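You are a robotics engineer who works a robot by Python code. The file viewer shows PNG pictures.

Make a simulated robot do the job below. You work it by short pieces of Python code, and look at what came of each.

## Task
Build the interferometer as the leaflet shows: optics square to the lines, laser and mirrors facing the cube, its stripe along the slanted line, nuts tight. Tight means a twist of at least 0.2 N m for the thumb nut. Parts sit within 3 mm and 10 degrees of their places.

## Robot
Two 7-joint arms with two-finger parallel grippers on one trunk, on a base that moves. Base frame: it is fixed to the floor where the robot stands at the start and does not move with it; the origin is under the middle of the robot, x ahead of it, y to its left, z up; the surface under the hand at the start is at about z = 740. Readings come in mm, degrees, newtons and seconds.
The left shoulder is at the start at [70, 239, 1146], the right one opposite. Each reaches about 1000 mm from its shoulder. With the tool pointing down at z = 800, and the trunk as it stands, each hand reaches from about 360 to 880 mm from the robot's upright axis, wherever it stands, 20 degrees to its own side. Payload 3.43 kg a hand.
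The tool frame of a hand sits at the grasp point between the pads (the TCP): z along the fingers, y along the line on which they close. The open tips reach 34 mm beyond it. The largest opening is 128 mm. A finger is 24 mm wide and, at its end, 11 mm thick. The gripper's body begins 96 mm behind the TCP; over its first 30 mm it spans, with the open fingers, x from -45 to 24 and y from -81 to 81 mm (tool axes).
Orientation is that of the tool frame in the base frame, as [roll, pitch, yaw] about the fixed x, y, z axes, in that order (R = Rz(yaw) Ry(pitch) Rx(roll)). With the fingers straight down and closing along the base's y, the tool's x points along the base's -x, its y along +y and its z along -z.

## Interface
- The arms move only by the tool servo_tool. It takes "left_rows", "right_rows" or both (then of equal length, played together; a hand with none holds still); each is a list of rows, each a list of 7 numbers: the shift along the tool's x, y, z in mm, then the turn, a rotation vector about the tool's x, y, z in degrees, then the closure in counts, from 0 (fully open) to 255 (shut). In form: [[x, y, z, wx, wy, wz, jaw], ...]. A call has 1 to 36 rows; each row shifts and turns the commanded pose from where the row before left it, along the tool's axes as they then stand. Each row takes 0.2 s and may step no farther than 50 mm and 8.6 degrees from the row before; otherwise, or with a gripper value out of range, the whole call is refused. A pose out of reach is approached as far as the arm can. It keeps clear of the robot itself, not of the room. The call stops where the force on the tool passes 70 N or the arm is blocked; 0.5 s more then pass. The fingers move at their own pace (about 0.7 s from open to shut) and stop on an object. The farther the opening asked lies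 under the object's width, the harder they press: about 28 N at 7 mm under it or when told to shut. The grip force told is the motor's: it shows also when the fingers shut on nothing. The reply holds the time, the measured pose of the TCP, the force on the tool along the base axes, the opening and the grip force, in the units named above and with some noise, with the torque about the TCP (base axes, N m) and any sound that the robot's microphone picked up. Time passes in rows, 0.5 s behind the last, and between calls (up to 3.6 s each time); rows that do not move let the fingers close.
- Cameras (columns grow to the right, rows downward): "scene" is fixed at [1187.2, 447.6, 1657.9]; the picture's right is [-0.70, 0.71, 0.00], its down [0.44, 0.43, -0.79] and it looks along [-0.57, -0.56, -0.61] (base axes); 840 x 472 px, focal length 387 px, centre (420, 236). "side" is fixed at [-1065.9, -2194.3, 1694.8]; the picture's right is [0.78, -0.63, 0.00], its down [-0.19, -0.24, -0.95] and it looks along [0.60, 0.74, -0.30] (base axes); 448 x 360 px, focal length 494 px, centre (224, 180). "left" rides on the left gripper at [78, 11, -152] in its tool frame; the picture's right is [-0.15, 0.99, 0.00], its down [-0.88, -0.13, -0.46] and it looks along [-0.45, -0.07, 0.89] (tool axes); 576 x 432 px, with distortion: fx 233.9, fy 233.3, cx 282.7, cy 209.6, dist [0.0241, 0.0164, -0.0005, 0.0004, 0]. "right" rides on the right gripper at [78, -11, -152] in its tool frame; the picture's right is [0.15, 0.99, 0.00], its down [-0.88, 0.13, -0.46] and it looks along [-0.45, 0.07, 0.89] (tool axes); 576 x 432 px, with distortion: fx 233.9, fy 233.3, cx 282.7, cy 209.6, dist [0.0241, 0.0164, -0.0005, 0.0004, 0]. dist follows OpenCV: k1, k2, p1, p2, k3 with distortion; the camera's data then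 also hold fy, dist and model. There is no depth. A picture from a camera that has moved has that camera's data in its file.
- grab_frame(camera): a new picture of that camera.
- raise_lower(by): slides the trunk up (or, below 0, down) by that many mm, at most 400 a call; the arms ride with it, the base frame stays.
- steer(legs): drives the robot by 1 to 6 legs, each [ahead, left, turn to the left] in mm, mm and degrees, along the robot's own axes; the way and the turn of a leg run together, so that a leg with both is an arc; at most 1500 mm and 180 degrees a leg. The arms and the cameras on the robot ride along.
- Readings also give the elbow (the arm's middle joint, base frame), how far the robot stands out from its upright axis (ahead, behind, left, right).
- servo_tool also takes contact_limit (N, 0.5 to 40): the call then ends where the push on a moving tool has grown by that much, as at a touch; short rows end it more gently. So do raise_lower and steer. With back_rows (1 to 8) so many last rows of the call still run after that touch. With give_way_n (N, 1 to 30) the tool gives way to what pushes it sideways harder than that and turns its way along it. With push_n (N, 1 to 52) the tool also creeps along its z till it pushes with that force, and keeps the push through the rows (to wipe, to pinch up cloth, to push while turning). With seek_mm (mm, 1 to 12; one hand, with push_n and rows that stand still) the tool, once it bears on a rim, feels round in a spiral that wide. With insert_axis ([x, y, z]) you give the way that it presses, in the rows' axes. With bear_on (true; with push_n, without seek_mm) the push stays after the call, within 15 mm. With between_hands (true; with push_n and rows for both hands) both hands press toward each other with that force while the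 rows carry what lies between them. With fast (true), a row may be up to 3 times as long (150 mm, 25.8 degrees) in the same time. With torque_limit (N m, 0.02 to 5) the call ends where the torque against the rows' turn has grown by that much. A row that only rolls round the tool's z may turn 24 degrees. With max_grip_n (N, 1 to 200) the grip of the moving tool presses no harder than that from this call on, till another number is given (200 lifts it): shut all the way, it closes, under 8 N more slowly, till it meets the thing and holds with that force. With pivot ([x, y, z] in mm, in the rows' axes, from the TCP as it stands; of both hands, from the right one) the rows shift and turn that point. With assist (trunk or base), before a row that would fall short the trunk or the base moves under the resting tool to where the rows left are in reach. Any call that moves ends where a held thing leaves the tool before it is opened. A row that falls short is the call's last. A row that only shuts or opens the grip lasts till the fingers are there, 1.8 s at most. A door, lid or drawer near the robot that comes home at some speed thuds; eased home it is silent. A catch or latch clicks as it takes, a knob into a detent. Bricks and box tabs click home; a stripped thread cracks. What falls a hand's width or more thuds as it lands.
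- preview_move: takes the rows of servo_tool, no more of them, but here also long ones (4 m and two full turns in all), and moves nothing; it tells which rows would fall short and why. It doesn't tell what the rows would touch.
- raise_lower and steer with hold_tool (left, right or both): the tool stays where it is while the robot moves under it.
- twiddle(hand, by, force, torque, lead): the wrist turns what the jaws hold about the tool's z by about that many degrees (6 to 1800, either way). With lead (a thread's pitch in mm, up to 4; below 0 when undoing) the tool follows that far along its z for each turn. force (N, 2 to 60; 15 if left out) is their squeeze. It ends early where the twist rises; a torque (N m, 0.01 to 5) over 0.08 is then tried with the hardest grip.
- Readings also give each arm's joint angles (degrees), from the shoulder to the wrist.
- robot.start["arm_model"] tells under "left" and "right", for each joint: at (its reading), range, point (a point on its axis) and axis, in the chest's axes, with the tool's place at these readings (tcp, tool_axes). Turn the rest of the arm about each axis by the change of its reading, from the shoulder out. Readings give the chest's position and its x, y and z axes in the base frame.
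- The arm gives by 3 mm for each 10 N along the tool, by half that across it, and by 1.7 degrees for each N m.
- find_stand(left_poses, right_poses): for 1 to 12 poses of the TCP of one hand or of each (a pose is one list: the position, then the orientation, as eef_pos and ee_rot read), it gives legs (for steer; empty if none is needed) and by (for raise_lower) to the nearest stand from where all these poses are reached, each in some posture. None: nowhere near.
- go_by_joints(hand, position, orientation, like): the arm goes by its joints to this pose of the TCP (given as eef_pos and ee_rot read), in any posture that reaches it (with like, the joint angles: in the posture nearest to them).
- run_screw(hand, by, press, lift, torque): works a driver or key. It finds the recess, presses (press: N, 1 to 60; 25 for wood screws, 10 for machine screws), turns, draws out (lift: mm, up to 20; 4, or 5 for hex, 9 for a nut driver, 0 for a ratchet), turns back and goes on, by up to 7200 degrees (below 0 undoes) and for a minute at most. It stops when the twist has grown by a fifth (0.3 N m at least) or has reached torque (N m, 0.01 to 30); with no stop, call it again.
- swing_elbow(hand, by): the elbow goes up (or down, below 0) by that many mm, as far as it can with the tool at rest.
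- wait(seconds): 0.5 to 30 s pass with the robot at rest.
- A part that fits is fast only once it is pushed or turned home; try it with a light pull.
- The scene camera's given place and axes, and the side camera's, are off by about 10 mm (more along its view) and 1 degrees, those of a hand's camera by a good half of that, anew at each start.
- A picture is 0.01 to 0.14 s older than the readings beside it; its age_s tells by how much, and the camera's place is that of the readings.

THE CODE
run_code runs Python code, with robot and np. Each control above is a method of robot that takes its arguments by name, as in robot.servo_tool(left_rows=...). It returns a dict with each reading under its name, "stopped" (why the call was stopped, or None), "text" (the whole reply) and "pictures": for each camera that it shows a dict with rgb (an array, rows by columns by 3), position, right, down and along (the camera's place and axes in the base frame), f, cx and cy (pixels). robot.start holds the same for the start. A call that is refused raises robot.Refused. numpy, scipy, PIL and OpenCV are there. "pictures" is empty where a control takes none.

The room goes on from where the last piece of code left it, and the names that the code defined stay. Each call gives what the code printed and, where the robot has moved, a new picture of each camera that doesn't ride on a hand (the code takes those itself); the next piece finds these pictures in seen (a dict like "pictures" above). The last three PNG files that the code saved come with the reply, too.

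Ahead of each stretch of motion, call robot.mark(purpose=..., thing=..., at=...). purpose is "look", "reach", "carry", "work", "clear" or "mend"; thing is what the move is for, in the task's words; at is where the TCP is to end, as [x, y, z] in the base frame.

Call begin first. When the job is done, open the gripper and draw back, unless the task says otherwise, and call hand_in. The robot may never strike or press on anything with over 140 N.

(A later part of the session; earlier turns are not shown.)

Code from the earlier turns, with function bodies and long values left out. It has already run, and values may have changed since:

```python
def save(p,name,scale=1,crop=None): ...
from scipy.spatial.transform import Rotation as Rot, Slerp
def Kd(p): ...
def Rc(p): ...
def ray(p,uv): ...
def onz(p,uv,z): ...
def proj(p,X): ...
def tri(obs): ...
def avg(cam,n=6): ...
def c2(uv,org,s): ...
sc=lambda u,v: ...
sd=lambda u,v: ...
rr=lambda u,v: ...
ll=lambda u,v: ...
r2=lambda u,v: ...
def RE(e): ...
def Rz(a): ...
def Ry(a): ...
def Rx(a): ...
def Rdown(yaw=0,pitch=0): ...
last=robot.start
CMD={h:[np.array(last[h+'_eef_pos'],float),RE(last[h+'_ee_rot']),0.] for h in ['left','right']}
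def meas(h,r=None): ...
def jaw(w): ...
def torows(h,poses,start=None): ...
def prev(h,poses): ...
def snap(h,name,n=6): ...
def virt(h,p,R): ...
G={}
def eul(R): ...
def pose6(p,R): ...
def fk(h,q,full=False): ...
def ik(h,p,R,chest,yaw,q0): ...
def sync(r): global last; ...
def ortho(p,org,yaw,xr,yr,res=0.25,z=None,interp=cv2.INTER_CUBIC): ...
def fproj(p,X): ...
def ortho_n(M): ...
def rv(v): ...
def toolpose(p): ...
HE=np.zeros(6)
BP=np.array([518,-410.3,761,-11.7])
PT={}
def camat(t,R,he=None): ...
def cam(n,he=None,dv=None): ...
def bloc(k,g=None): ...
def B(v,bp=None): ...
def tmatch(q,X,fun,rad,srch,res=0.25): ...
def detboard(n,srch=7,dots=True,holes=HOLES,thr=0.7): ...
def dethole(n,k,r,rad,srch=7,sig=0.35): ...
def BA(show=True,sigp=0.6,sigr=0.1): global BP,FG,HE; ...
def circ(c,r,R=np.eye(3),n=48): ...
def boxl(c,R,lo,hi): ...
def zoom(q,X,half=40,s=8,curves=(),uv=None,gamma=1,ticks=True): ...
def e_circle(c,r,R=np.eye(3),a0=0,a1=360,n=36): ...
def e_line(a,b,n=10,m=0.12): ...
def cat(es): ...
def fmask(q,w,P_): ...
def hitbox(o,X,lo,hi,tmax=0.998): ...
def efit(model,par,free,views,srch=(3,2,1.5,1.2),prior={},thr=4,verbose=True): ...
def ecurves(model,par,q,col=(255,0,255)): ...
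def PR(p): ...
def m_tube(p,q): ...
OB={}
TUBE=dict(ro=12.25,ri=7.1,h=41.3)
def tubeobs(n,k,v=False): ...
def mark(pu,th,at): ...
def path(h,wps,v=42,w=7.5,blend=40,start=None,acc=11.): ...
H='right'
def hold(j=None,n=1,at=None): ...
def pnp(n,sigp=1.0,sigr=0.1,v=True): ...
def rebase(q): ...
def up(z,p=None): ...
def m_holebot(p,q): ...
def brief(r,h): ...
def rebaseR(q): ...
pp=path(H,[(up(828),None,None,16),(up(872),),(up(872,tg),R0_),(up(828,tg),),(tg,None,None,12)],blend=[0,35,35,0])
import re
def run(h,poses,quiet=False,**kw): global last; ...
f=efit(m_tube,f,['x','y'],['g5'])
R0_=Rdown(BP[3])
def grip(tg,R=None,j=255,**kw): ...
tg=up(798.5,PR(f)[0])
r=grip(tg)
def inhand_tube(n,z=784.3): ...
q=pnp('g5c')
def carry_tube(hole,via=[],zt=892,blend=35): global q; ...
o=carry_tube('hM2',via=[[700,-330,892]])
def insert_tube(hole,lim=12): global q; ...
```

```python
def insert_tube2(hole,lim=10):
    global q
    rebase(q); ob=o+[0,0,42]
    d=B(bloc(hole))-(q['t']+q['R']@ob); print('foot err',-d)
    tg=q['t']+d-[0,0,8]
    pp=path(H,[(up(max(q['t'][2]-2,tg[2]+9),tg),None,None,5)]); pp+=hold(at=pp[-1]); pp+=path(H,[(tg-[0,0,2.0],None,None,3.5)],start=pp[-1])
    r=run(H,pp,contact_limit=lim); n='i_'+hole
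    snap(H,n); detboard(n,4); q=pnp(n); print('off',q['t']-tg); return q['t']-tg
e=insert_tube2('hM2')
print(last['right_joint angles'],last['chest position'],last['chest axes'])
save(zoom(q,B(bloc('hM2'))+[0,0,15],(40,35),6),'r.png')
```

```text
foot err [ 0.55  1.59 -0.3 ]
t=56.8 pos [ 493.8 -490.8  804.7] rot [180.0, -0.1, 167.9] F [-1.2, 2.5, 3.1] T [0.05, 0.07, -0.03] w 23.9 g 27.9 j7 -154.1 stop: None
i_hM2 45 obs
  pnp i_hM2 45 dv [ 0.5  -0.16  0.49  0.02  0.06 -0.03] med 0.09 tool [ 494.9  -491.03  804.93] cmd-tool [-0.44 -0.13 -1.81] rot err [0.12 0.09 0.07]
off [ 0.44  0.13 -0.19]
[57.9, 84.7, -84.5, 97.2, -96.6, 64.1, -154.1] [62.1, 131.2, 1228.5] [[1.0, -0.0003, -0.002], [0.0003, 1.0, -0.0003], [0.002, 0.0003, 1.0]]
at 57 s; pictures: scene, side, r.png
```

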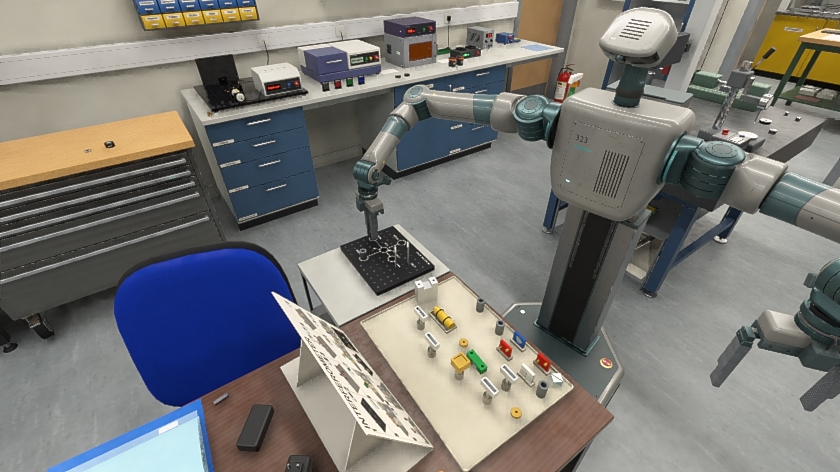

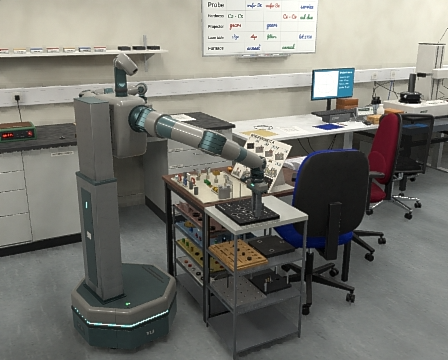

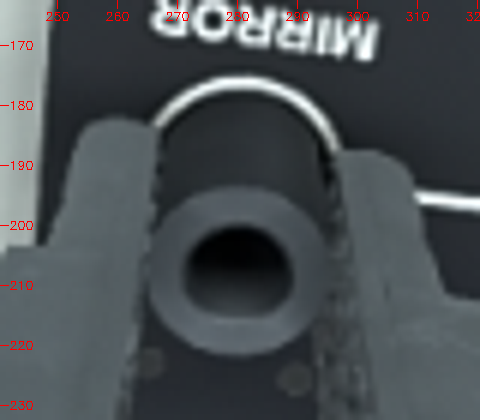

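```python
BA(False,sigp=0.9)
def box_edges(c,R,lo,hi,q,n=8,skip_bottom=False,zcut=None):
    lo=np.array(lo,float);hi=np.array(hi,float); o=R.T@(q['position']-c); es=[];ok=[]
    vis=lambda ax,s:(o[ax]>hi[ax]) if s else (o[ax]<lo[ax])
    for ax in range(3):
        a,b=[k for k in range(3) if k!=ax]
        for sa in (0,1):
            for sb in (0,1):
                p0=np.zeros(3);p0[a]=(lo,hi)[sa][a];p0[b]=(lo,hi)[sb][b];p1=p0.copy();p0[ax]=lo[ax];p1[ax]=hi[ax]
                es.append(e_line(c+R@p0,c+R@p1,n)); ok+=[bool(vis(a,sa) or vis(b,sb)) and not(skip_bottom and ax!=2 and sb==0)]*n
    return (*cat(es),np.array(ok))
def e_rect(c,R,a,b,n=8):
    V=[c+R@np.array([x*a/2,y*b/2,0]) for x,y in [(1,1),(-1,1),(-1,-1),(1,-1)]]
    return cat([e_line(V[i],V[(i+1)%4],n) for i in range(4)])
def cat3(es): return (*cat(es),np.concatenate([e[2] if len(e)>2 else np.ones(len(e[0]),bool) for e in es]))
def m_box(p,q):   # origin: middle of the top face; a along local x, b along local y
    c,R=PR(p); es=[box_edges(c,R,[-p['a']/2,-p['b']/2,-p['h']],[p['a']/2,p['b']/2,0],q,skip_bottom=p.get('nobot',0))]
    if 'ia' in p: es.append(e_rect(c,R,p['ia'],p['ib']))
    if 'hs' in p: es+=[e_circle(c+R@[0,s*p['hs']/2,0],p['hr'],R,n=16) for s in (-1,1)]
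    return cat3(es)
def top(n,X,half=30,res=0.2,cs=(),yaw=0):
    q=cam(n) if isinstance(n,str) else n; return ortho(q,X,yaw,(-half,half),(-half,half),res)
cS,cL,cR=cam('S0'),cam('L0'),cam('R0')
for n,obs in dict(postA=[(cS,sc(643,447)),(cL,ll(412,640)),(cR,r2(686,492))],postB=[(cS,sc(689,556)),(cam('t4a'),r2(770,289))],postC=[(cS,sc(996,687)),(cL,ll(1066,533)),(cR,r2(951,511))],postD=[(cS,sc(920,741)),(cL,ll(1062,655)),(cR,r2(912,553))],
   plat=[(cS,sc(802,637)),(cL,ll(859,677))],cube=[(cS,sc(1186,708)),(cL,ll(1235,245))],mirA=[(cS,sc(985,577)),(cL,ll(888,350))],mirB=[(cS,sc(1140,630)),(cL,ll(1109,238))],lens=[(cS,sc(1041,540)),(cL,ll(880,220))],screen=[(cS,sc(1074,677)),(cL,ll(1103,380))]).items():
    G[n],e=tri(obs); print(n,G[n])
def xyz(v): return dict(x=float(v[0]),y=float(v[1]),z=float(v[2]))
ims=[]
for k,vs in dict(postA=['pre','t4a','t4b'],postB=['pre','t4a','t4b','g5'],postD=['t4a','g5','R0']).items():
    print(k); OB[k]=efit(m_box,dict(**xyz(G[k]),yaw=-10,a=16,b=46,h=16,ia=8,ib=38),['x','y','z','yaw'],vs,srch=(4,3,3,2),verbose=False)
    OB[k]=efit(m_box,OB[k],['x','y','z','yaw','a','b','h','ia','ib'],vs)
OB['plat']=efit(m_box,dict(**xyz(G['plat']),yaw=-10,a=36,b=36,h=20,ia=27,ib=27),['x','y','z','yaw','a','b','h','ia','ib'],['pre','t4a','g5'],srch=(4,3,3,2,1.5,1.2))
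for k,n in [('postA','t4b'),('postB','t4b'),('postB','g5'),('postD','g5'),('plat','g5'),('plat','t4a')]:
    ims.append(zoom(cam(n),PR(OB[k])[0]-[0,0,10],(64,42),4,ecurves(m_box,OB[k],cam(n))))
save(np.vstack([np.hstack(ims[:3]),np.hstack(ims[3:])]),'r.png')
ims=[]
for k in ['mirA','mirB','lens','screen']:
    print(k); OB[k]=efit(m_box,dict(**xyz(G[k]),yaw=-10,a=6,b=36,h=30,nobot=1),['x','y','z','yaw'],['S0','L0','R0'])
OB['cube']=efit(m_box,dict(**xyz(up(768,G['cube'])),yaw=35,a=25,b=25,h=25),['x','y','yaw'],['S0','L0','R0'])
for n in ['S0','L0','R0']:
    ims.append(zoom(cam(n),[560,235,780],(66,50),4,sum([ecurves(m_box,OB[k],cam(n)) for k in ['mirA','mirB','lens','screen','cube']],[])))
save(np.hstack(ims),'l.png')
```

```text
HE [ 4.83  1.19 -1.15 -0.2   0.31  0.57] +- [0.51 0.23 1.22 0.04 0.04 0.07]
BP [ 511.06 -410.2   758.02  -12.12] +- [0.57 0.35 1.26 0.07] {'gx': 110.06, 'gy': 157.04, 'sp': 25.0, 'L': 60.06, 'M1': 82.0, 'M2': 81.93, 'S': 75.88} FG [11.72 34.05  0.42]
postA [662.99 -74.89 809.4 ]
postB [709.91  14.39 809.81]
postC [650.28 218.33 809.04]
postD [713.3  205.6  809.18]
plat [709.47 112.73 815.31]
cube [551.4  303.6  768.75]
mirA [568.89 158.49 785.9 ]
mirB [536.09 255.79 789.66]
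lens [517.36 169.6  787.77]
screen [594.41 243.48 786.65]
postA
  fit x=663.19(0.04) y=-74.88(0.08) z=809.06(0.28) yaw=-12.28(0.12) a=15.87(0.07) b=44.42(0.12) h=17.12(0.40) ia=8.66(0.09) ib=37.26(0.16) n [92, 85, 73] mad px 0.20
postB
  fit x=710.27(0.02) y=14.68(0.03) z=810.37(0.04) yaw=-11.88(0.08) a=15.52(0.06) b=47.55(0.07) h=18.06(0.14) ia=8.61(0.07) ib=40.61(0.08) n [99, 98, 99, 102] mad px 0.18
postD
  fit x=713.39(0.05) y=206.07(0.15) z=810.23(0.18) yaw=-11.41(0.12) a=15.44(0.07) b=47.97(0.19) h=17.72(0.15) ia=8.68(0.09) ib=40.65(0.11) n [75, 87, 46] mad px 0.18
  fit x=710.40(0.04) y=112.72(0.04) z=814.60(0.10) yaw=-12.19(0.14) a=35.61(0.08) b=35.99(0.11) h=21.70(0.17) ia=25.98(0.09) ib=25.68(0.10) n [67, 88, 88] mad px 0.18
mirA
  fit x=567.77(0.14) y=158.73(0.13) z=788.62(0.22) yaw=-13.55(0.56) n [48, 31, 46] mad px 0.32
mirB
  fit x=536.61(0.12) y=256.46(0.14) z=786.43(0.23) yaw=-9.92(0.52) n [51, 28, 52] mad px 0.34
lens
  fit x=518.50(0.10) y=171.08(0.11) z=786.64(0.20) yaw=-9.23(0.42) n [55, 36, 45] mad px 0.19
screen
  fit x=594.93(0.20) y=245.52(0.11) z=786.40(0.19) yaw=-11.43(0.63) n [47, 33, 53] mad px 0.30
  fit x=551.39(0.10) y=304.37(0.09) yaw=44.69(0.55) n [72, 63, 62] mad px 0.23
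at 57 s; pictures: r.png, l.png
```

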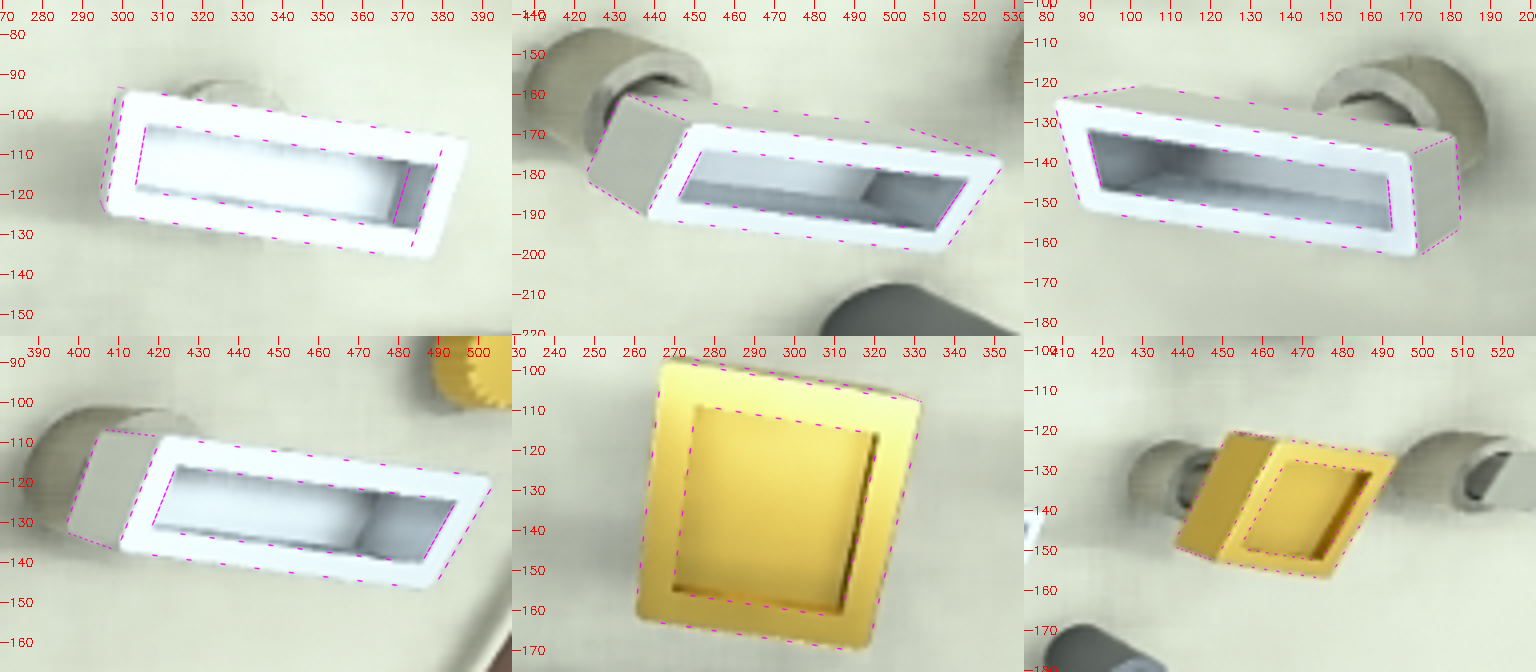

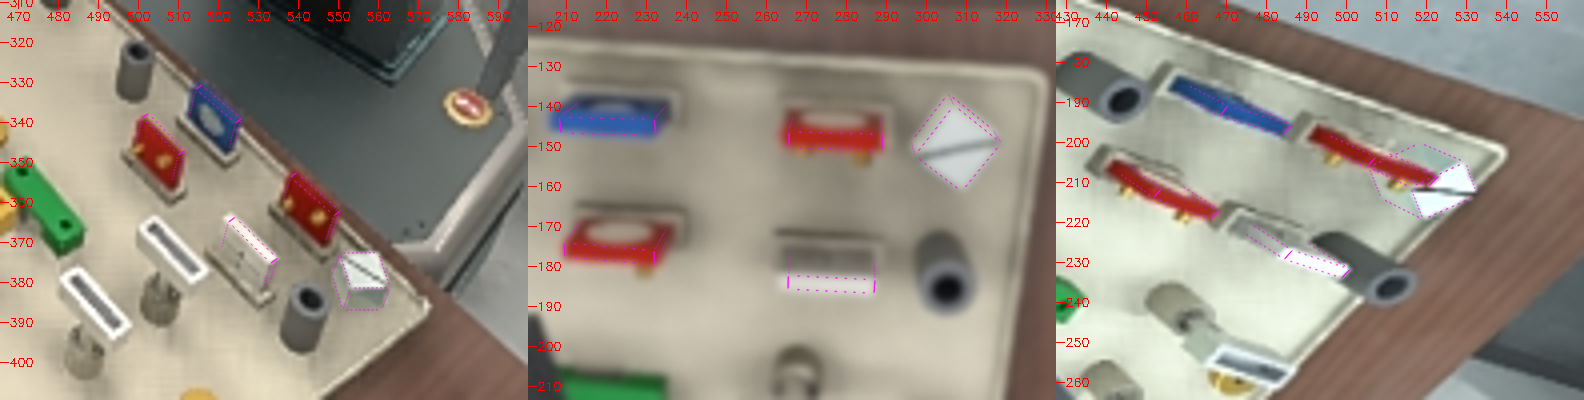

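```python
OBST={'stud1':(B([-24,130,0]),4,880),'stud2':(B([24,130,0]),4,880),'block':(np.array([570,-140,0]),38,819),'laser':(np.array([590,-45,0]),45,775)}
for k in ['postA','postB','postC','postD','plat']: OBST[k]=(G[k],26,815 if k=='plat' else 811)
for k in ['mirA','mirB','lens','screen']: OBST[k]=(G[k],21,788)
for k in ['t1','t2','t3']: OBST[k]=(PT[k],13,785)
for k in ['hM1','hM2']: OBST[k]=(B(bloc(k)),13,793)
def clear(pp,low=34,rad=35,skip=()):
    Ps=np.array([CMD[H][0]]+[p[0] for p in pp]); Ps=np.concatenate([np.linspace(Ps[i],Ps[i+1],8) for i in range(len(Ps)-1)]); out=[]
    for k,(c,r_,z) in OBST.items():
        if k in skip: continue
        dh=np.linalg.norm(Ps[:,:2]-c[:2],axis=1)-r_-rad; dz=Ps[:,2]-low-z
        d=np.where((dh>0)&(dz>0),np.hypot(dh,dz),np.maximum(dh,dz)); out.append((round(float(d.min()),1),k))
    out.sort(); print(len(pp),'rows; clearances',out[:4]); return out[0][0]
def arc(tg,R,zt,lift=25,drop=25,j=None,via=(),vl=16,vd=12,b0=120,b1=120,v=45,w=8):
    """straight lift, round corner, level way (with via points), round corner, straight drop"""
    p0,Ra,j0=CMD[H]; tg=np.array(tg,float); j=j0 if j is None else j; R=Ra if R is None else R
    z0,z1=(zt,zt) if np.isscalar(zt) else zt
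    A=p0+[0,0,lift]; E=tg+[0,0,drop]; C_=[A,up(z0,p0)]+[np.array(x,float) for x in via]+[up(z1,tg),E]; n=len(C_)
    segs=[np.linspace(p0,A,60)]; cur=A
    for i in range(1,n-1):
        l0=np.linalg.norm(C_[i]-C_[i-1]);l1=np.linalg.norm(C_[i+1]-C_[i])
        a=1 if i==1 else min(0.5,(b1 if i==n-2 else 120)/l0); b=1 if i==n-2 else min(0.5,(b0 if i==1 else 120)/l1)
        s_=C_[i]+(C_[i-1]-C_[i])*a; e_=C_[i]+(C_[i+1]-C_[i])*b; t=np.linspace(0,1,150)[:,None]
        segs+=[np.linspace(cur,s_,100),(1-t)**2*s_+2*t*(1-t)*C_[i]+t*t*e_]; cur=e_
    segs.append(np.linspace(E,tg,60)); PP=np.vstack(segs); s=np.r_[0,np.cumsum(np.linalg.norm(np.diff(PP,axis=0),axis=1)+1e-9)]
    u=np.clip((s-lift-10)/(s[-1]-lift-drop-25),0,1); rot=Rot.from_matrix(R@Ra.T).as_rotvec(); ang=np.degrees(np.linalg.norm(rot))
    ds=np.maximum(np.diff(s),np.diff(u)*ang/w*v); vv=np.where(s<lift,vl,np.where(s>s[-1]-drop,vd,v)).astype(float); vv[0]=vv[-1]=0; acc=11.
    for i in range(len(ds)): vv[i+1]=min(vv[i+1],np.sqrt(vv[i]**2+2*acc*ds[i]))
    for i in range(len(ds)-1,-1,-1): vv[i]=min(vv[i],np.sqrt(vv[i+1]**2+2*acc*0.8*ds[i]))
    tt=np.r_[0,np.cumsum(2*ds/(vv[:-1]+vv[1:]+1e-12))]; N=int(np.ceil(tt[-1])); ss=np.interp(np.arange(1,N+1)/N*tt[-1],tt,s)
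    return [(np.array([np.interp(x,s,PP[:,k]) for k in range(3)]),Rot.from_rotvec(rot*np.interp(x,s,u)).as_matrix()@Ra,j if x>min(lift+60,s[-1]/2) else j0) for x in ss]
R0_=Rdown(BP[3])
rebase(q); CMD[H][0][2]-=1
tg=up(830,PT['t3'])
pp=arc(tg,Rdown(-70),(955,900),lift=22,drop=10,via=[[530,-250,955]],b0=100); clear(pp)
mark('clear','post holder',up(830)); run(H,hold(jaw(44)),quiet=True)
mark('reach','post holder',up(799,tg))
pp=arc(tg,Rdown(-70),(955,900),lift=22,drop=10,via=[[530,-250,955]],b0=100); prev(H,pp)
r=run(H,pp)
snap(H,'g3'); q=cam('g3')
f=efit(m_tube,dict(x=tg[0],y=tg[1],z=784.2,**TUBE),['x','y'],['g3'],srch=(5,3,2,1.2)); print('in tool',q['R'].T@(PR(f)[0]-q['t']),q['t'])
save(zoom(q,None,(288,150),3,ecurves(m_tube,f,q),uv=(288,150),ticks=False),'r.png')
```

```text
27 rows; clearances [(-23.1, 'hM2'), (8.0, 'screen'), (11.0, 't3'), (23.6, 'mirB')]
27 rows: every row is in reach
t=64.7 pos [603.2 294.5 830.1] rot [180.0, 0.0, 110.1] F [0.6, -0.4, 0.7] T [0.02, 0.01, -0.03] w 43.8 g 0.1 j7 -28.0 stop: None
  fit x=603.28(0.06) y=293.24(0.06) n [87] mad px 0.18
in tool [-1.29 -0.49 45.91] [603.25 294.67 830.11]
at 65 s; pictures: scene, side, r.png
```

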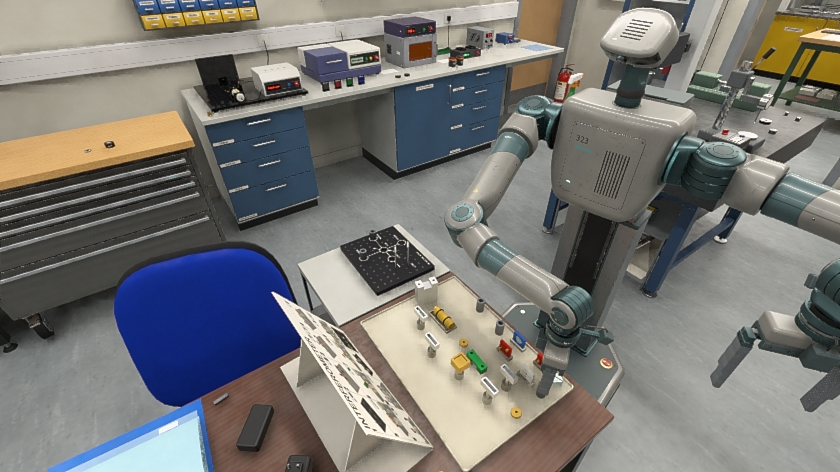

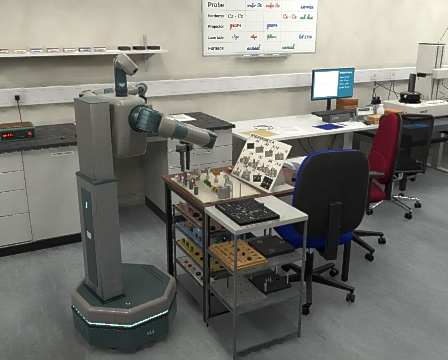

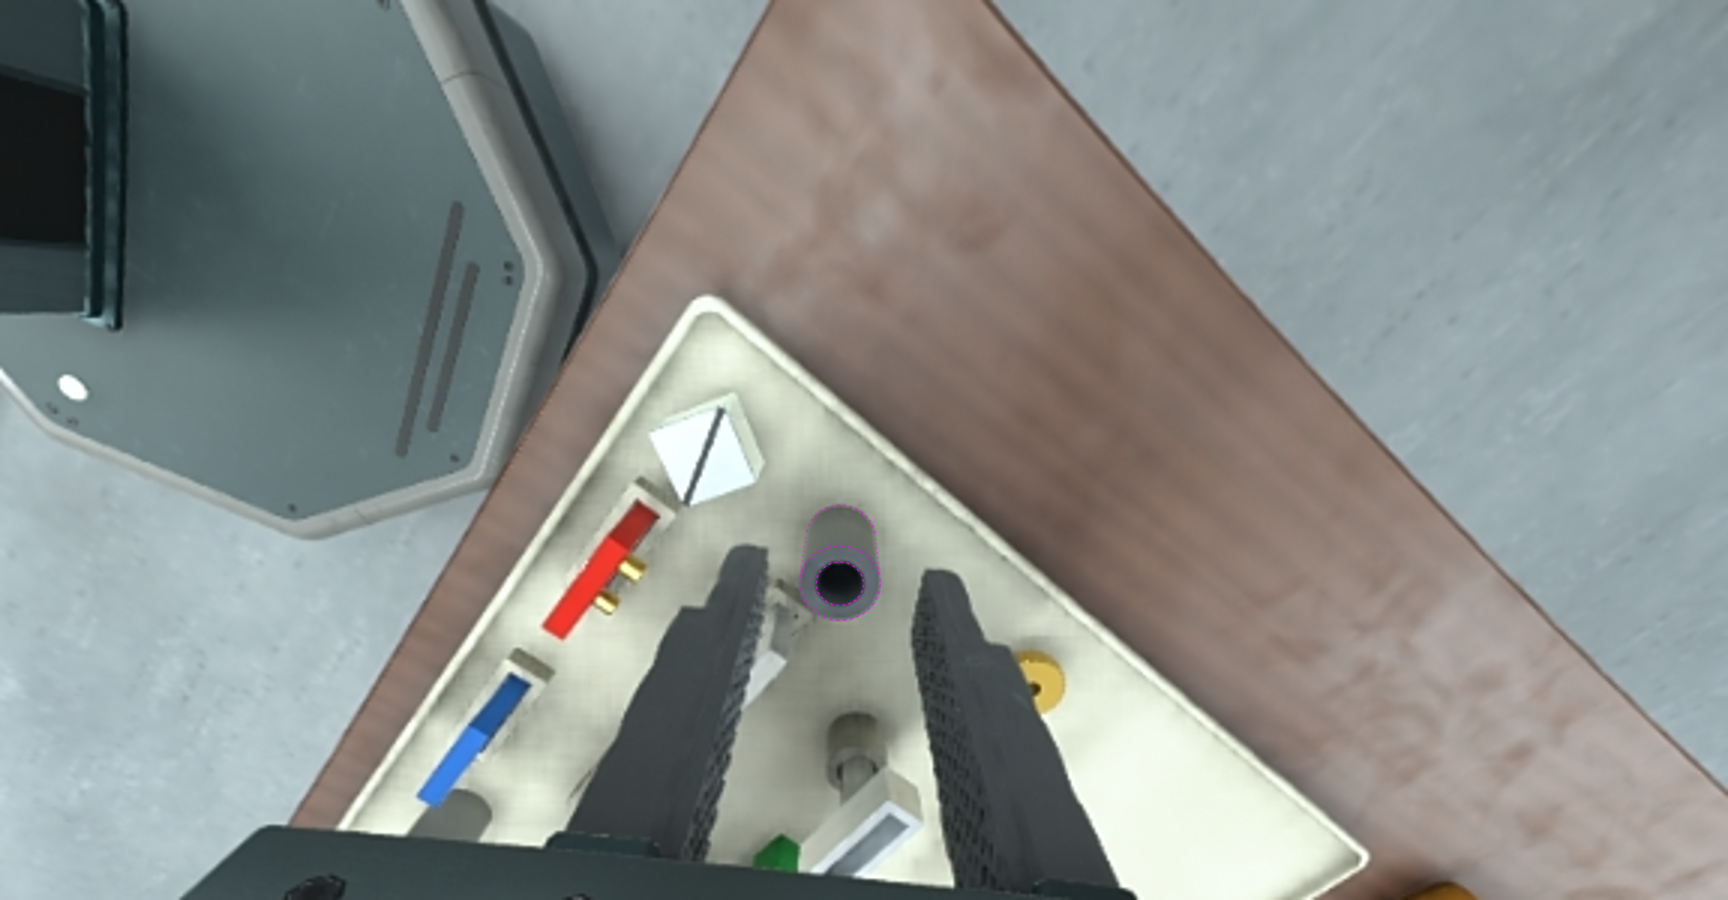

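```python
tubeobs('g3','t3'); rebase(q)
tg=up(799,PR(f)[0]); mark('reach','post holder',tg)
def down_grip(tg,R=None,j=255,v=11,**kw):
    pp=path(H,[(up(CMD[H][0][2]-6,tg),R,None,v),(tg,None,None,v)],blend=4); return run(H,pp+hold(at=pp[-1])+hold(j,1,pp[-1]),**kw)
r=down_grip(tg)
snap(H,'g3c'); q=cam('g3c'); o=inhand_tube('g3c',784.2); print(CMD[H][0]-q['t'])
assert 22<r['right_grip_width']<26 and np.abs(o[:2]).max()<4
del OBST['t3']
def carry_tube(hole,zt,via=(),R=None,**kw):
    global q,o
    R=CMD[H][1] if R is None else R
    tg=B(bloc(hole))+[0,0,42+5]-R@o
    pp=arc(tg,R,zt,via=via,**kw); assert clear(pp,56,22)>kw.get('mc',-1)
    mark('carry','post holder',tg-[0,0,13])
    r=run(H,pp); n='h_'+hole
    snap(H,n); detboard(n,5); q=pnp(n); o=inhand_tube(n,(q['t']+q['R']@o)[2]); print('to go',tg-q['t'])
carry_tube('hC',(930,975),via=[[530,-250,975]],lift=30,drop=15,b1=90)
BA(False,sigp=0.9); q=pnp('h_hC'); o=inhand_tube('h_hC',(q['t']+q['R']@o)[2])
save(zoom(q,None,(288,150),2,uv=(288,150),ticks=False),'r.png')
```

```text
t=66.3 pos [601.6 291.5 800.9] rot [-179.9, 0.1, 110.1] F [0.2, -0.3, -0.2] T [-0.01, 0.0, 0.01] w 23.9 g 27.4 j7 -29.1 stop: None
  fit x=601.17(0.07) y=292.14(0.06) n [56] mad px 0.17
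  in tool [-0.17  0.04 15.75]
[ 2.21  0.92 -0.95]
27 rows; clearances [(6.3, 'screen'), (33.1, 'mirB'), (34.2, 'postC'), (37.2, 'stud1')]
t=73.0 pos [ 510.  -411.2  821.5] rot [-179.9, 0.1, 110.1] F [-0.3, 0.9, -0.7] T [0.03, 0.01, 0.0] w 23.9 g 27.6 j7 -82.7 stop: None
h_hC 43 obs
  pnp h_hC 43 dv [ 2.11  0.75 -0.02 -0.03 -0.    0.02] med 0.08 tool [ 511.49 -410.54  820.83] cmd-tool [-0.54  0.49 -0.07] rot err [-0.06  0.14  0.22]
  fit x=511.58(0.07) y=-410.58(0.06) n [60] mad px 0.13
  in tool [-0.06  0.11 15.75]
to go [-0.54  0.49 -0.07]
HE [ 5.31  1.2  -1.99 -0.2   0.31  0.55] +- [0.44 0.22 1.12 0.04 0.04 0.06]
BP [ 510.46 -410.16  758.84  -12.1 ] +- [0.49 0.34 1.15 0.06] {'gx': 110.07, 'gy': 157.05, 'sp': 25.01, 'L': 60.07, 'M1': 82.01, 'M2': 81.93, 'S': 75.9} FG [11.82 34.09  0.79]
  pnp h_hC 43 dv [ 1.63  0.35 -0.02 -0.03 -0.    0.02] med 0.08 tool [ 511.02 -410.94  820.83] cmd-tool [-0.06  0.89 -0.06] rot err [-0.06  0.14  0.22]
  fit x=511.12(0.07) y=-410.87(0.06) n [60] mad px 0.13
  in tool [ 0.04  0.16 15.75]
at 73 s; pictures: scene, side, r.png
```

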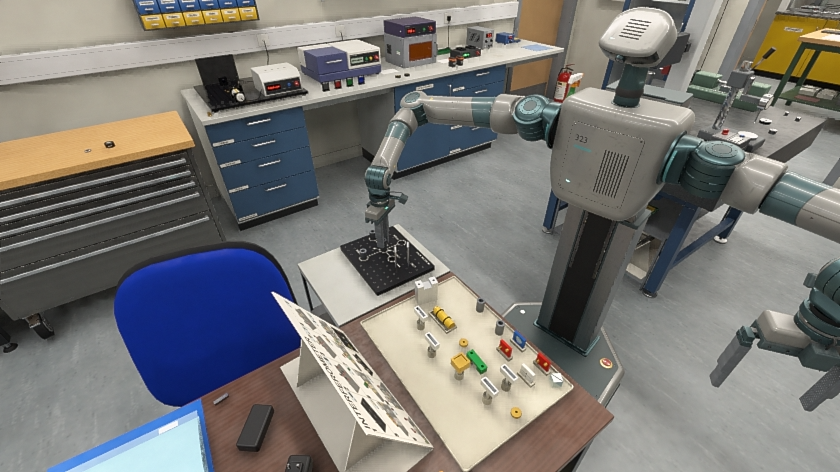

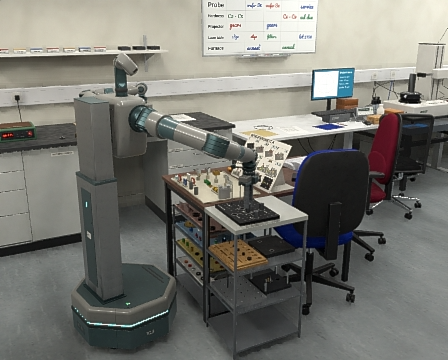

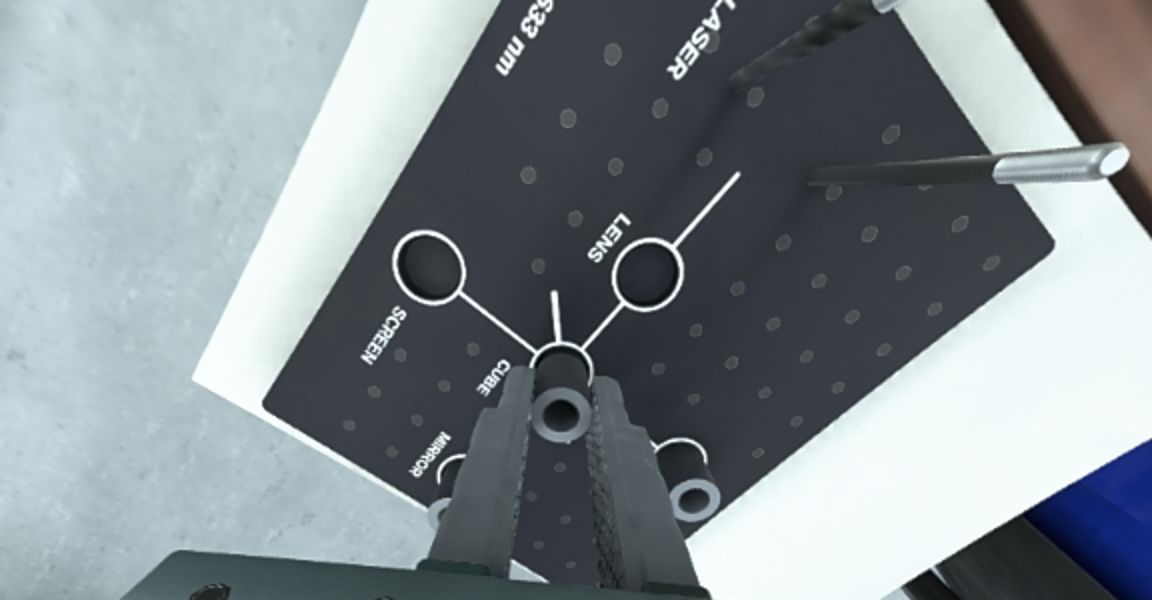

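```python
ZT=np.mean([PT[k][2] for k in ['t3','t4','t5']]); print(ZT,BP[2])
o=inhand_tube('g3c',ZT); o=inhand_tube('h_hC',(q['t']+q['R']@o)[2])
e=insert_tube2('hC')
```

```text
784.9665191482741 758.8365300246968
  fit x=601.08(0.07) y=292.57(0.07) n [55] mad px 0.18
  in tool [ 0.26  0.1  14.99]
  fit x=510.98(0.07) y=-410.56(0.05) n [60] mad px 0.09
  in tool [ 0.37  0.14 14.99]
foot err [ 0.43 -0.45  5.01]
t=74.8 pos [ 510.  -410.4  808.7] rot [-179.9, 0.2, 110.1] F [-1.8, -0.1, 6.7] T [-0.06, 0.09, 0.0] w 23.9 g 27.9 j7 -82.6 stop: None
i_hC 43 obs
  pnp i_hC 43 dv [ 1.63 -0.93  0.54 -0.06  0.04  0.02] med 0.08 tool [ 511.11 -410.03  807.88] cmd-tool [-0.53 -0.47 -2.06] rot err [-0.16  0.16  0.18]
off [0.53 0.47 0.06]
at 75 s; pictures: scene, side
```

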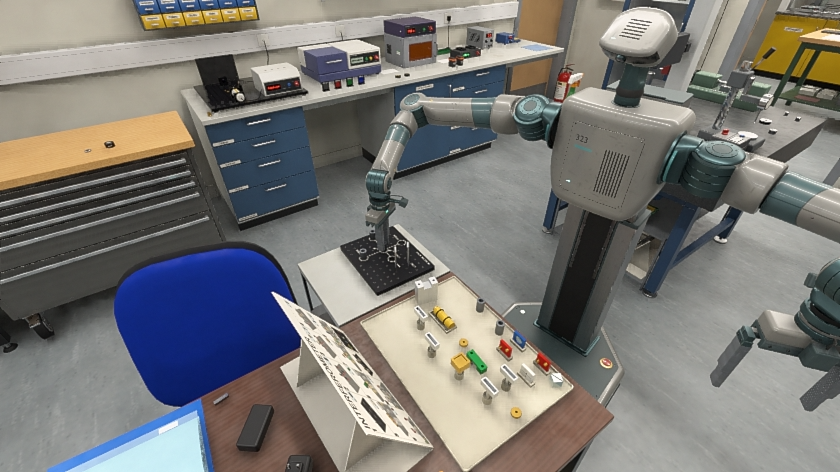

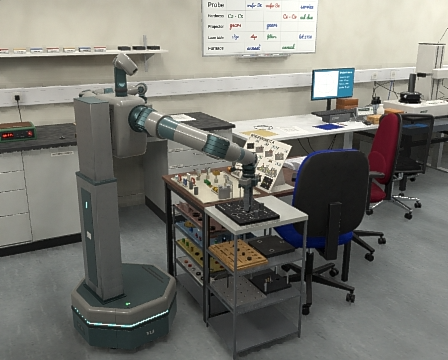

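```python
def fetch_tube(k,frm,zt,via=(),R=None,**kw):
    global q,o
    rebase(q); CMD[H][0][2]-=1.5
    mark('clear','post holder',up(830)); run(H,hold(jaw(44)),quiet=True)
    tg=up(831,PT[k]); pp=arc(tg,R,zt,lift=22,drop=10,via=via,**kw); assert clear(pp)>5
    OBST[frm]=(B(bloc(frm)),13,793)
    mark('reach','post holder',up(799,tg)); r=run(H,pp)
    n='g'+k; snap(H,n); q=cam(n)
    f=efit(m_tube,dict(x=tg[0],y=tg[1],z=ZT,**TUBE),['x','y'],[n],srch=(5,3,2,1.2)); e=q['R'].T@(PR(f)[0]-q['t']); print('in tool',e,q['t'])
    assert np.abs(e[:2]).max()<5
    tubeobs(n,k); rebase(q); r=down_grip(up(799.5,PR(f)[0]))
    snap(H,n+'c'); q=cam(n+'c'); o=inhand_tube(n+'c',ZT); print(CMD[H][0]-q['t'])
    assert 22<r['right_grip_width']<26 and np.abs(o[:2]).max()<4
    del OBST[k]
fetch_tube('t2','hC',(955,930),via=[[513,-230,955]],b0=90)
tg=B(bloc('hL'))+[0,0,62]
for via,zt in [([[440,-250,900]],(900,880)),([[435,-270,890]],(895,875)),([[520,-230,975]],(940,975))]:
    clear(arc(tg,None,zt,via=via,lift=30,drop=15,b1=45),56,25)
save(zoom(cam('gt2'),None,(288,150),2,uv=(288,150),ticks=False),'r.png')
```

```text
21 rows; clearances [(12.0, 't2'), (12.9, 'lens'), (21.4, 'mirA'), (34.0, 'hM1')]
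t=81.6 pos [514.5 103.4 830.7] rot [180.0, 0.1, 110.2] F [0.4, -0.6, 0.0] T [0.0, 0.03, -0.03] w 43.6 g 0.1 j7 -16.9 stop: None
  fit x=515.95(0.05) y=105.48(0.06) n [91] mad px 0.17
in tool [ 1.26  0.99 44.5 ] [515.45 103.99 829.47]
t=83.4 pos [515.8 105.1 800.7] rot [-179.9, 0.1, 110.2] F [-0.4, -0.1, 0.0] T [0.0, 0.04, 0.01] w 24.1 g 27.9 j7 -18.4 stop: None
  fit x=517.36(0.07) y=103.74(0.06) n [59] mad px 0.17
  in tool [-1.01  0.09 16.19]
[-0.97  0.79 -1.66]
19 rows; clearances [(10.0, 'stud1'), (18.1, 'lens'), (22.1, 'hC'), (28.9, 'mirA')]
19 rows; clearances [(17.7, 'stud1'), (18.1, 'lens'), (22.1, 'hC'), (28.9, 'mirA')]
22 rows; clearances [(18.1, 'lens'), (22.1, 'hC'), (28.9, 'mirA'), (29.5, 'stud1')]
at 83 s; pictures: scene, side, r.png
```

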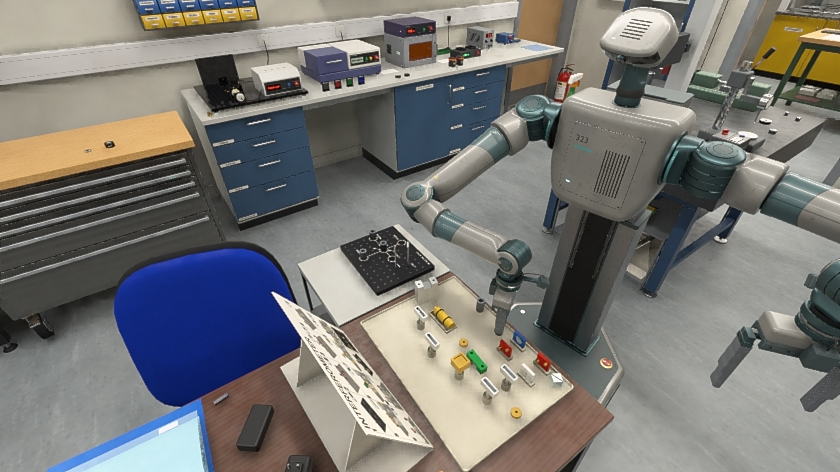

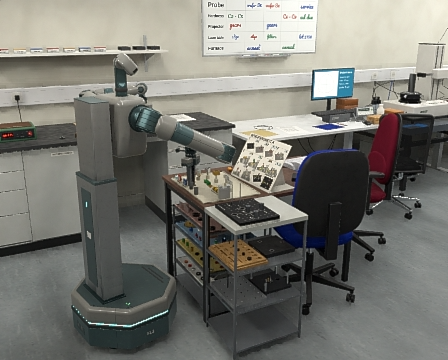

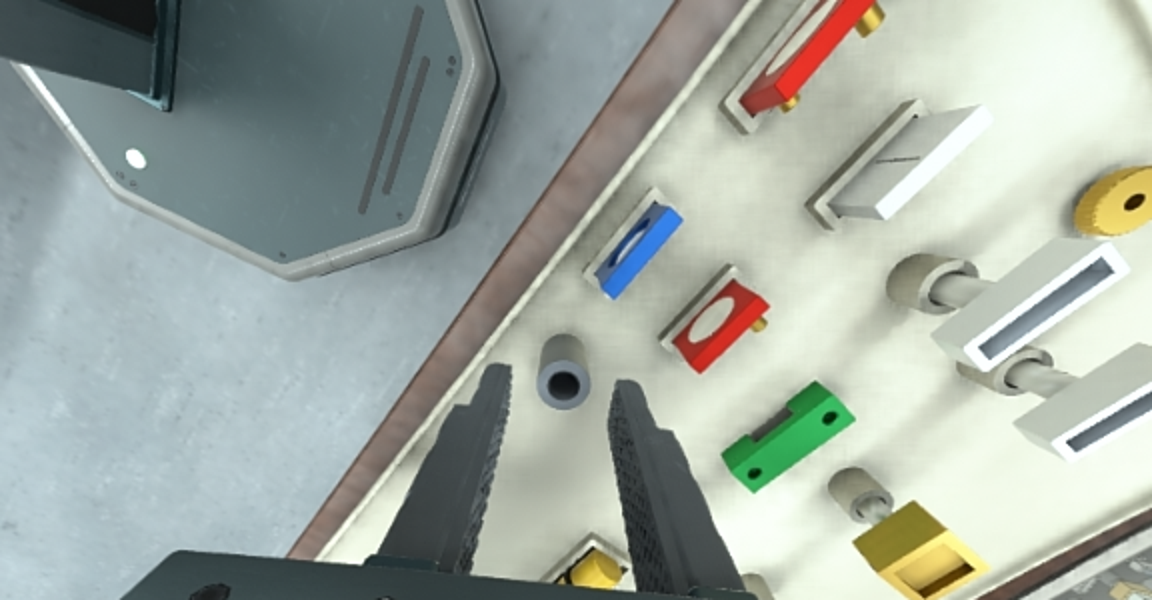

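```python
prev(H,arc(tg,None,(940,975),via=[[520,-230,975]],lift=30,drop=15,b1=45))
carry_tube('hL',(940,975),via=[[520,-230,975]],lift=30,drop=15,b1=45)
e=insert_tube2('hL')
```

```text
22 rows: every row is in reach
21 rows; clearances [(21.1, 'lens'), (25.9, 'hC'), (31.2, 'stud1'), (31.9, 'mirA')]
t=88.4 pos [ 523.3 -352.1  824.4] rot [-179.9, 0.1, 110.2] F [-1.1, -0.6, -0.7] T [0.01, 0.05, -0.02] w 24.1 g 28.6 j7 -73.3 stop: None
h_hL 36 obs
  pnp h_hL 36 dv [ 0.86  0.74 -0.29  0.02  0.04  0.  ] med 0.11 tool [ 523.68 -351.47  822.69] cmd-tool [-1.07  0.98 -0.66] rot err [-0.14  0.06  0.23]
  fit x=524.10(0.06) y=-352.33(0.05) n [61] mad px 0.08
  in tool [-0.91  0.13 16.19]
to go [-1.07  0.98 -0.66]
foot err [ 1.01 -1.01  5.66]
t=90.3 pos [ 522.  -349.2  816.7] rot [-179.9, 0.0, 110.2] F [-1.2, -0.8, 2.6] T [0.05, -0.02, 0.01] w 24.1 g 27.9 j7 -72.9 stop: stopped in row 7 (right hand): the force on the tool changed by as much as was asked; the comma
i_hL 36 obs
  pnp i_hL 36 dv [-0.11 -0.23  0.84 -0.03  0.07  0.08] med 0.08 tool [ 522.8  -349.41  815.77] cmd-tool [-0.8   0.21  0.93] rot err [-0.02  0.16  0.28]
off [0.13 1.05 6.74]
at 90 s; pictures: scene, side
```

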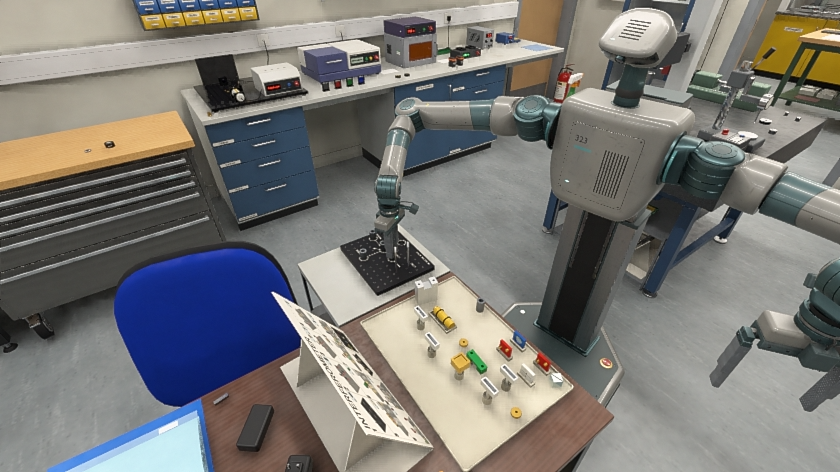

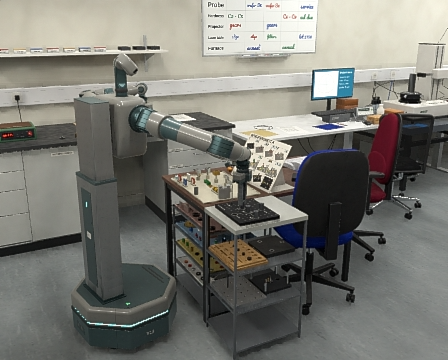

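```python
e=insert_tube2('hL')
assert abs(e[2])<1
BIAS=np.array([-0.25,-0.9,0])
def insert_tube2(hole,lim=10,bias=0):
    global q
    rebase(q); ob=o+[0,0,42]
    d=B(bloc(hole))-(q['t']+q['R']@ob); print('foot err',-d)
    tg0=q['t']+d-[0,0,8]; tg=tg0+bias
    pp=path(H,[(up(max(q['t'][2]-2,tg[2]+9),tg),None,None,5)]); pp+=hold(at=pp[-1]); pp+=path(H,[(tg-[0,0,2.0],None,None,3.5)],start=pp[-1])
    r=run(H,pp,contact_limit=lim); n='i_'+hole
    snap(H,n); detboard(n,4); q=pnp(n); print('off',q['t']-tg0); return q['t']-tg0
tg=up(831,PT['t1'])
for via,zt,b0 in [([[510,-200,955]],(955,940),40)]: clear(arc(tg,None,zt,via=via,lift=22,drop=10,b0=b0))
fetch_tube('t1','hL',(955,940),via=[[510,-200,955]],b0=40)
```

```text
foot err [ 0.03  1.18 -1.26]
t=91.9 pos [ 521.4 -350.3  809.6] rot [180.0, 0.2, 110.2] F [1.3, 0.3, 1.5] T [-0.03, -0.1, -0.03] w 24.1 g 28.2 j7 -72.8 stop: None
i_hL 36 obs
  pnp i_hL 36 dv [0.93 0.44 0.06 0.04 0.05 0.12] med 0.09 tool [ 522.59 -350.8   807.9 ] cmd-tool [ 0.18  0.21 -0.87] rot err [-0.18 -0.05  0.26]
off [-0.18 -0.21 -1.13]
Traceback (most recent call last):
  File "code33", line 3, in <module>
    assert abs(e[2])<1
           ^^^^^^^^^^^
AssertionError
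at 92 s; pictures: scene, side
```

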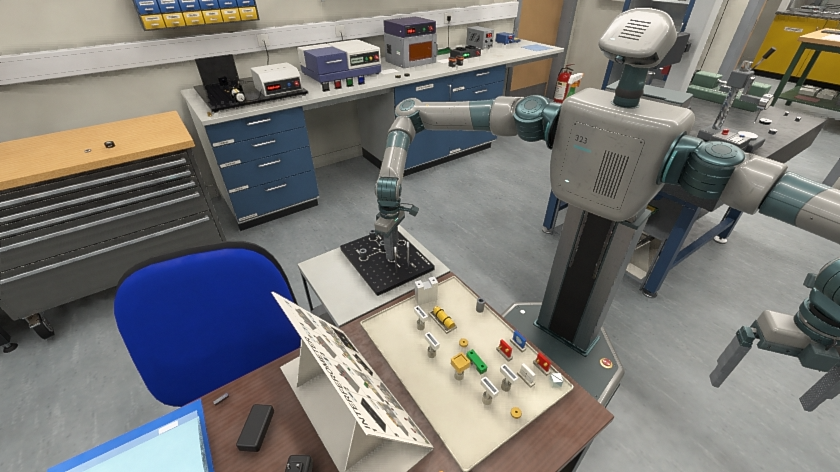

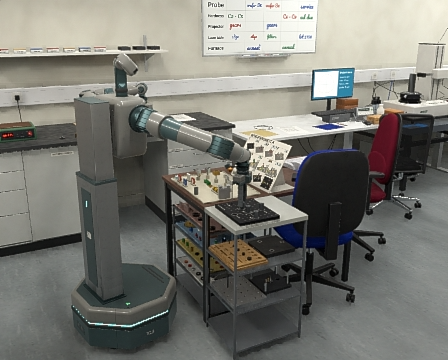

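```python
BIAS=np.array([-0.25,-0.9,0])
def insert_tube2(hole,lim=10,bias=0):
    global q
    rebase(q); ob=o+[0,0,42]
    d=B(bloc(hole))-(q['t']+q['R']@ob); print('foot err',-d)
    tg0=q['t']+d-[0,0,8]; tg=tg0+bias
    pp=path(H,[(up(max(q['t'][2]-2,tg[2]+9),tg),None,None,5)]); pp+=hold(at=pp[-1]); pp+=path(H,[(tg-[0,0,2.0],None,None,3.5)],start=pp[-1])
    r=run(H,pp,contact_limit=lim); n='i_'+hole
    snap(H,n); detboard(n,4); q=pnp(n); print('off',q['t']-tg0); return q['t']-tg0
fetch_tube('t1','hL',(955,940),via=[[510,-200,955]],b0=40)
tg=B(bloc('hS'))+[0,0,62]
pp=arc(tg,None,(885,885),via=[[437,-250,885]],lift=15,drop=15,b1=80); rr_=prev(H,pp)
assert 'every row' in rr_['text']
carry_tube('hS',(885,885),via=[[437,-250,885]],lift=15,drop=15,b1=80)
e=insert_tube2('hS',bias=BIAS)
```

```text
18 rows; clearances [(12.0, 't1'), (12.6, 'hC'), (23.5, 'stud1'), (27.1, 'stud2')]
t=96.6 pos [481.   11.2 832.1] rot [-180.0, -0.1, 110.1] F [0.2, -0.3, -0.4] T [0.01, 0.02, 0.0] w 44.0 g 0.0 j7 -18.9 stop: None
  fit x=485.07(0.05) y=10.92(0.06) n [90] mad px 0.09
in tool [-2.12  2.55 47.1 ] [482.04  11.93 832.07]
t=98.4 pos [485.4   9.7 799.7] rot [-179.9, -0.1, 110.1] F [-0.4, 0.3, 0.6] T [0.01, -0.03, 0.0] w 23.4 g 27.8 j7 -21.4 stop: None
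  fit x=485.64(0.07) y=11.30(0.06) n [56] mad px 0.16
  in tool [ 1.02  0.08 13.73]
[-0.89  0.6   0.81]
17 rows: every row is in reach
17 rows; clearances [(40.4, 'hC'), (49.9, 'stud1'), (50.9, 'laser'), (51.8, 'block')]
t=102.3 pos [ 439.1 -397.1  818.8] rot [179.9, 0.0, 110.2] F [0.4, -0.7, 0.2] T [0.02, -0.01, 0.0] w 24.0 g 27.4 j7 -76.7 stop: None
h_hS 39 obs
  pnp h_hS 39 dv [ 1.08  0.76 -0.19 -0.    0.09 -0.01] med 0.13 tool [ 439.47 -397.28  818.78] cmd-tool [-2.96  2.04  0.79] rot err [-0.06 -0.06  0.21]
  fit x=439.28(0.06) y=-396.18(0.05) n [60] mad px 0.07
  in tool [ 1.11  0.2  13.73]
to go [-2.96  2.04  0.79]
foot err [ 3.08 -1.97  4.21]
t=104.2 pos [ 435.6 -396.3  815.3] rot [179.9, -0.1, 110.2] F [1.1, 0.4, 0.2] T [0.01, 0.02, 0.03] w 23.7 g 28.3 j7 -76.3 stop: stopped in row 7 (right hand): the force on the tool changed by as much as was asked; the comma
i_hS 37 obs
  pnp i_hS 37 dv [ 0.73 -0.45  0.41 -0.09  0.1  -0.  ] med 0.10 tool [ 436.39 -395.66  813.82] cmd-tool [-0.79 -0.64  1.48] rot err [0.02 0.03 0.2 ]
off [ 0.01 -0.35  7.26]
at 104 s; pictures: scene, side
```

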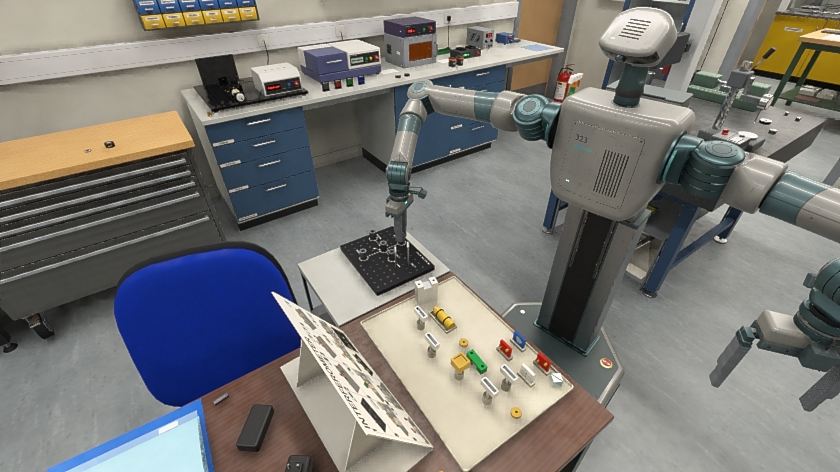

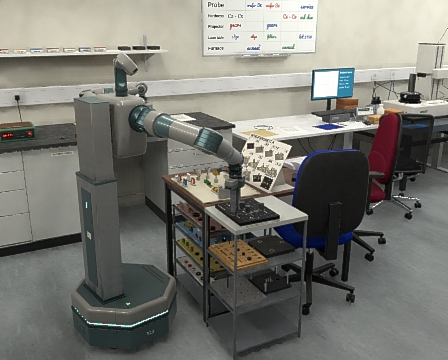

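```python
e=insert_tube2('hS')
HEfix=HE.copy()
for n in ['g3','gt2','gt1']: pnp(n,v=False)
POST=dict(a=15.5,b=47.6,h=18,ia=8.65,ib=40.6)
for k,vs in dict(postA=['pre','t4a','t4b','gt1'],postB=['pre','t4a','t4b','g5'],postC=['g3','gt2','R0'],postD=['t4a','g5','gt2']).items():
    print(k); OB[k]=efit(m_box,dict(**xyz(up(811,G[k])),yaw=-12,**POST),['x','y','z','yaw'],vs,srch=(5,4,3,2,1.5))
OB['plat']=efit(m_box,OB['plat'],['x','y','z','yaw','a','b','h','ia','ib'],['pre','t4a','g5','gt2'])
ims=[]
for k,n in [('postC','gt2'),('plat','gt2'),('postC','g3')]:
    c=PR(OB[k])[0]; qq=cam(n)
    ims.append(zoom(qq,c-[0,0,28],(64,50),4,ecurves(m_box,OB[k],qq)+[circ(up(743,c),11),circ(up(768,c),11),(circ(up(768,c),6.35),(0,255,0))]))
save(np.hstack(ims),'r.png')
```

```text
foot err [-0.08 -0.28 -0.74]
t=105.8 pos [ 436.  -395.1  807.5] rot [179.8, -0.2, 110.2] F [0.1, 2.3, 1.4] T [0.13, 0.0, -0.03] w 23.7 g 28.0 j7 -76.3 stop: None
i_hS 37 obs
  pnp i_hS 37 dv [ 0.51 -0.42 -1.15 -0.    0.13  0.01] med 0.10 tool [ 436.24 -394.53  806.66] cmd-tool [ 0.22 -0.84 -2.1 ] rot err [0.29 0.04 0.23]
off [-0.22  0.84  0.1 ]
postA
  fit x=662.73(0.03) y=-73.24(0.05) z=810.96(0.16) yaw=-11.83(0.09) n [93, 93, 95, 0] mad px 0.23
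postB
  fit x=709.60(0.02) y=14.87(0.02) z=811.12(0.04) yaw=-11.91(0.08) n [100, 101, 101, 102] mad px 0.15
postC
  fit x=650.03(0.07) y=219.26(0.03) z=810.54(0.07) yaw=-11.66(0.18) n [60, 103, 104] mad px 0.24
postD
  fit x=712.67(0.03) y=206.36(0.04) z=810.73(0.06) yaw=-11.46(0.12) n [77, 87, 69] mad px 0.24
  fit x=709.70(0.03) y=112.99(0.03) z=815.03(0.06) yaw=-12.03(0.13) a=35.75(0.07) b=35.67(0.09) h=22.04(0.16) ia=25.90(0.08) ib=25.75(0.09) n [67, 88, 88, 86] mad px 0.19
at 106 s; pictures: scene, side, r.png
```

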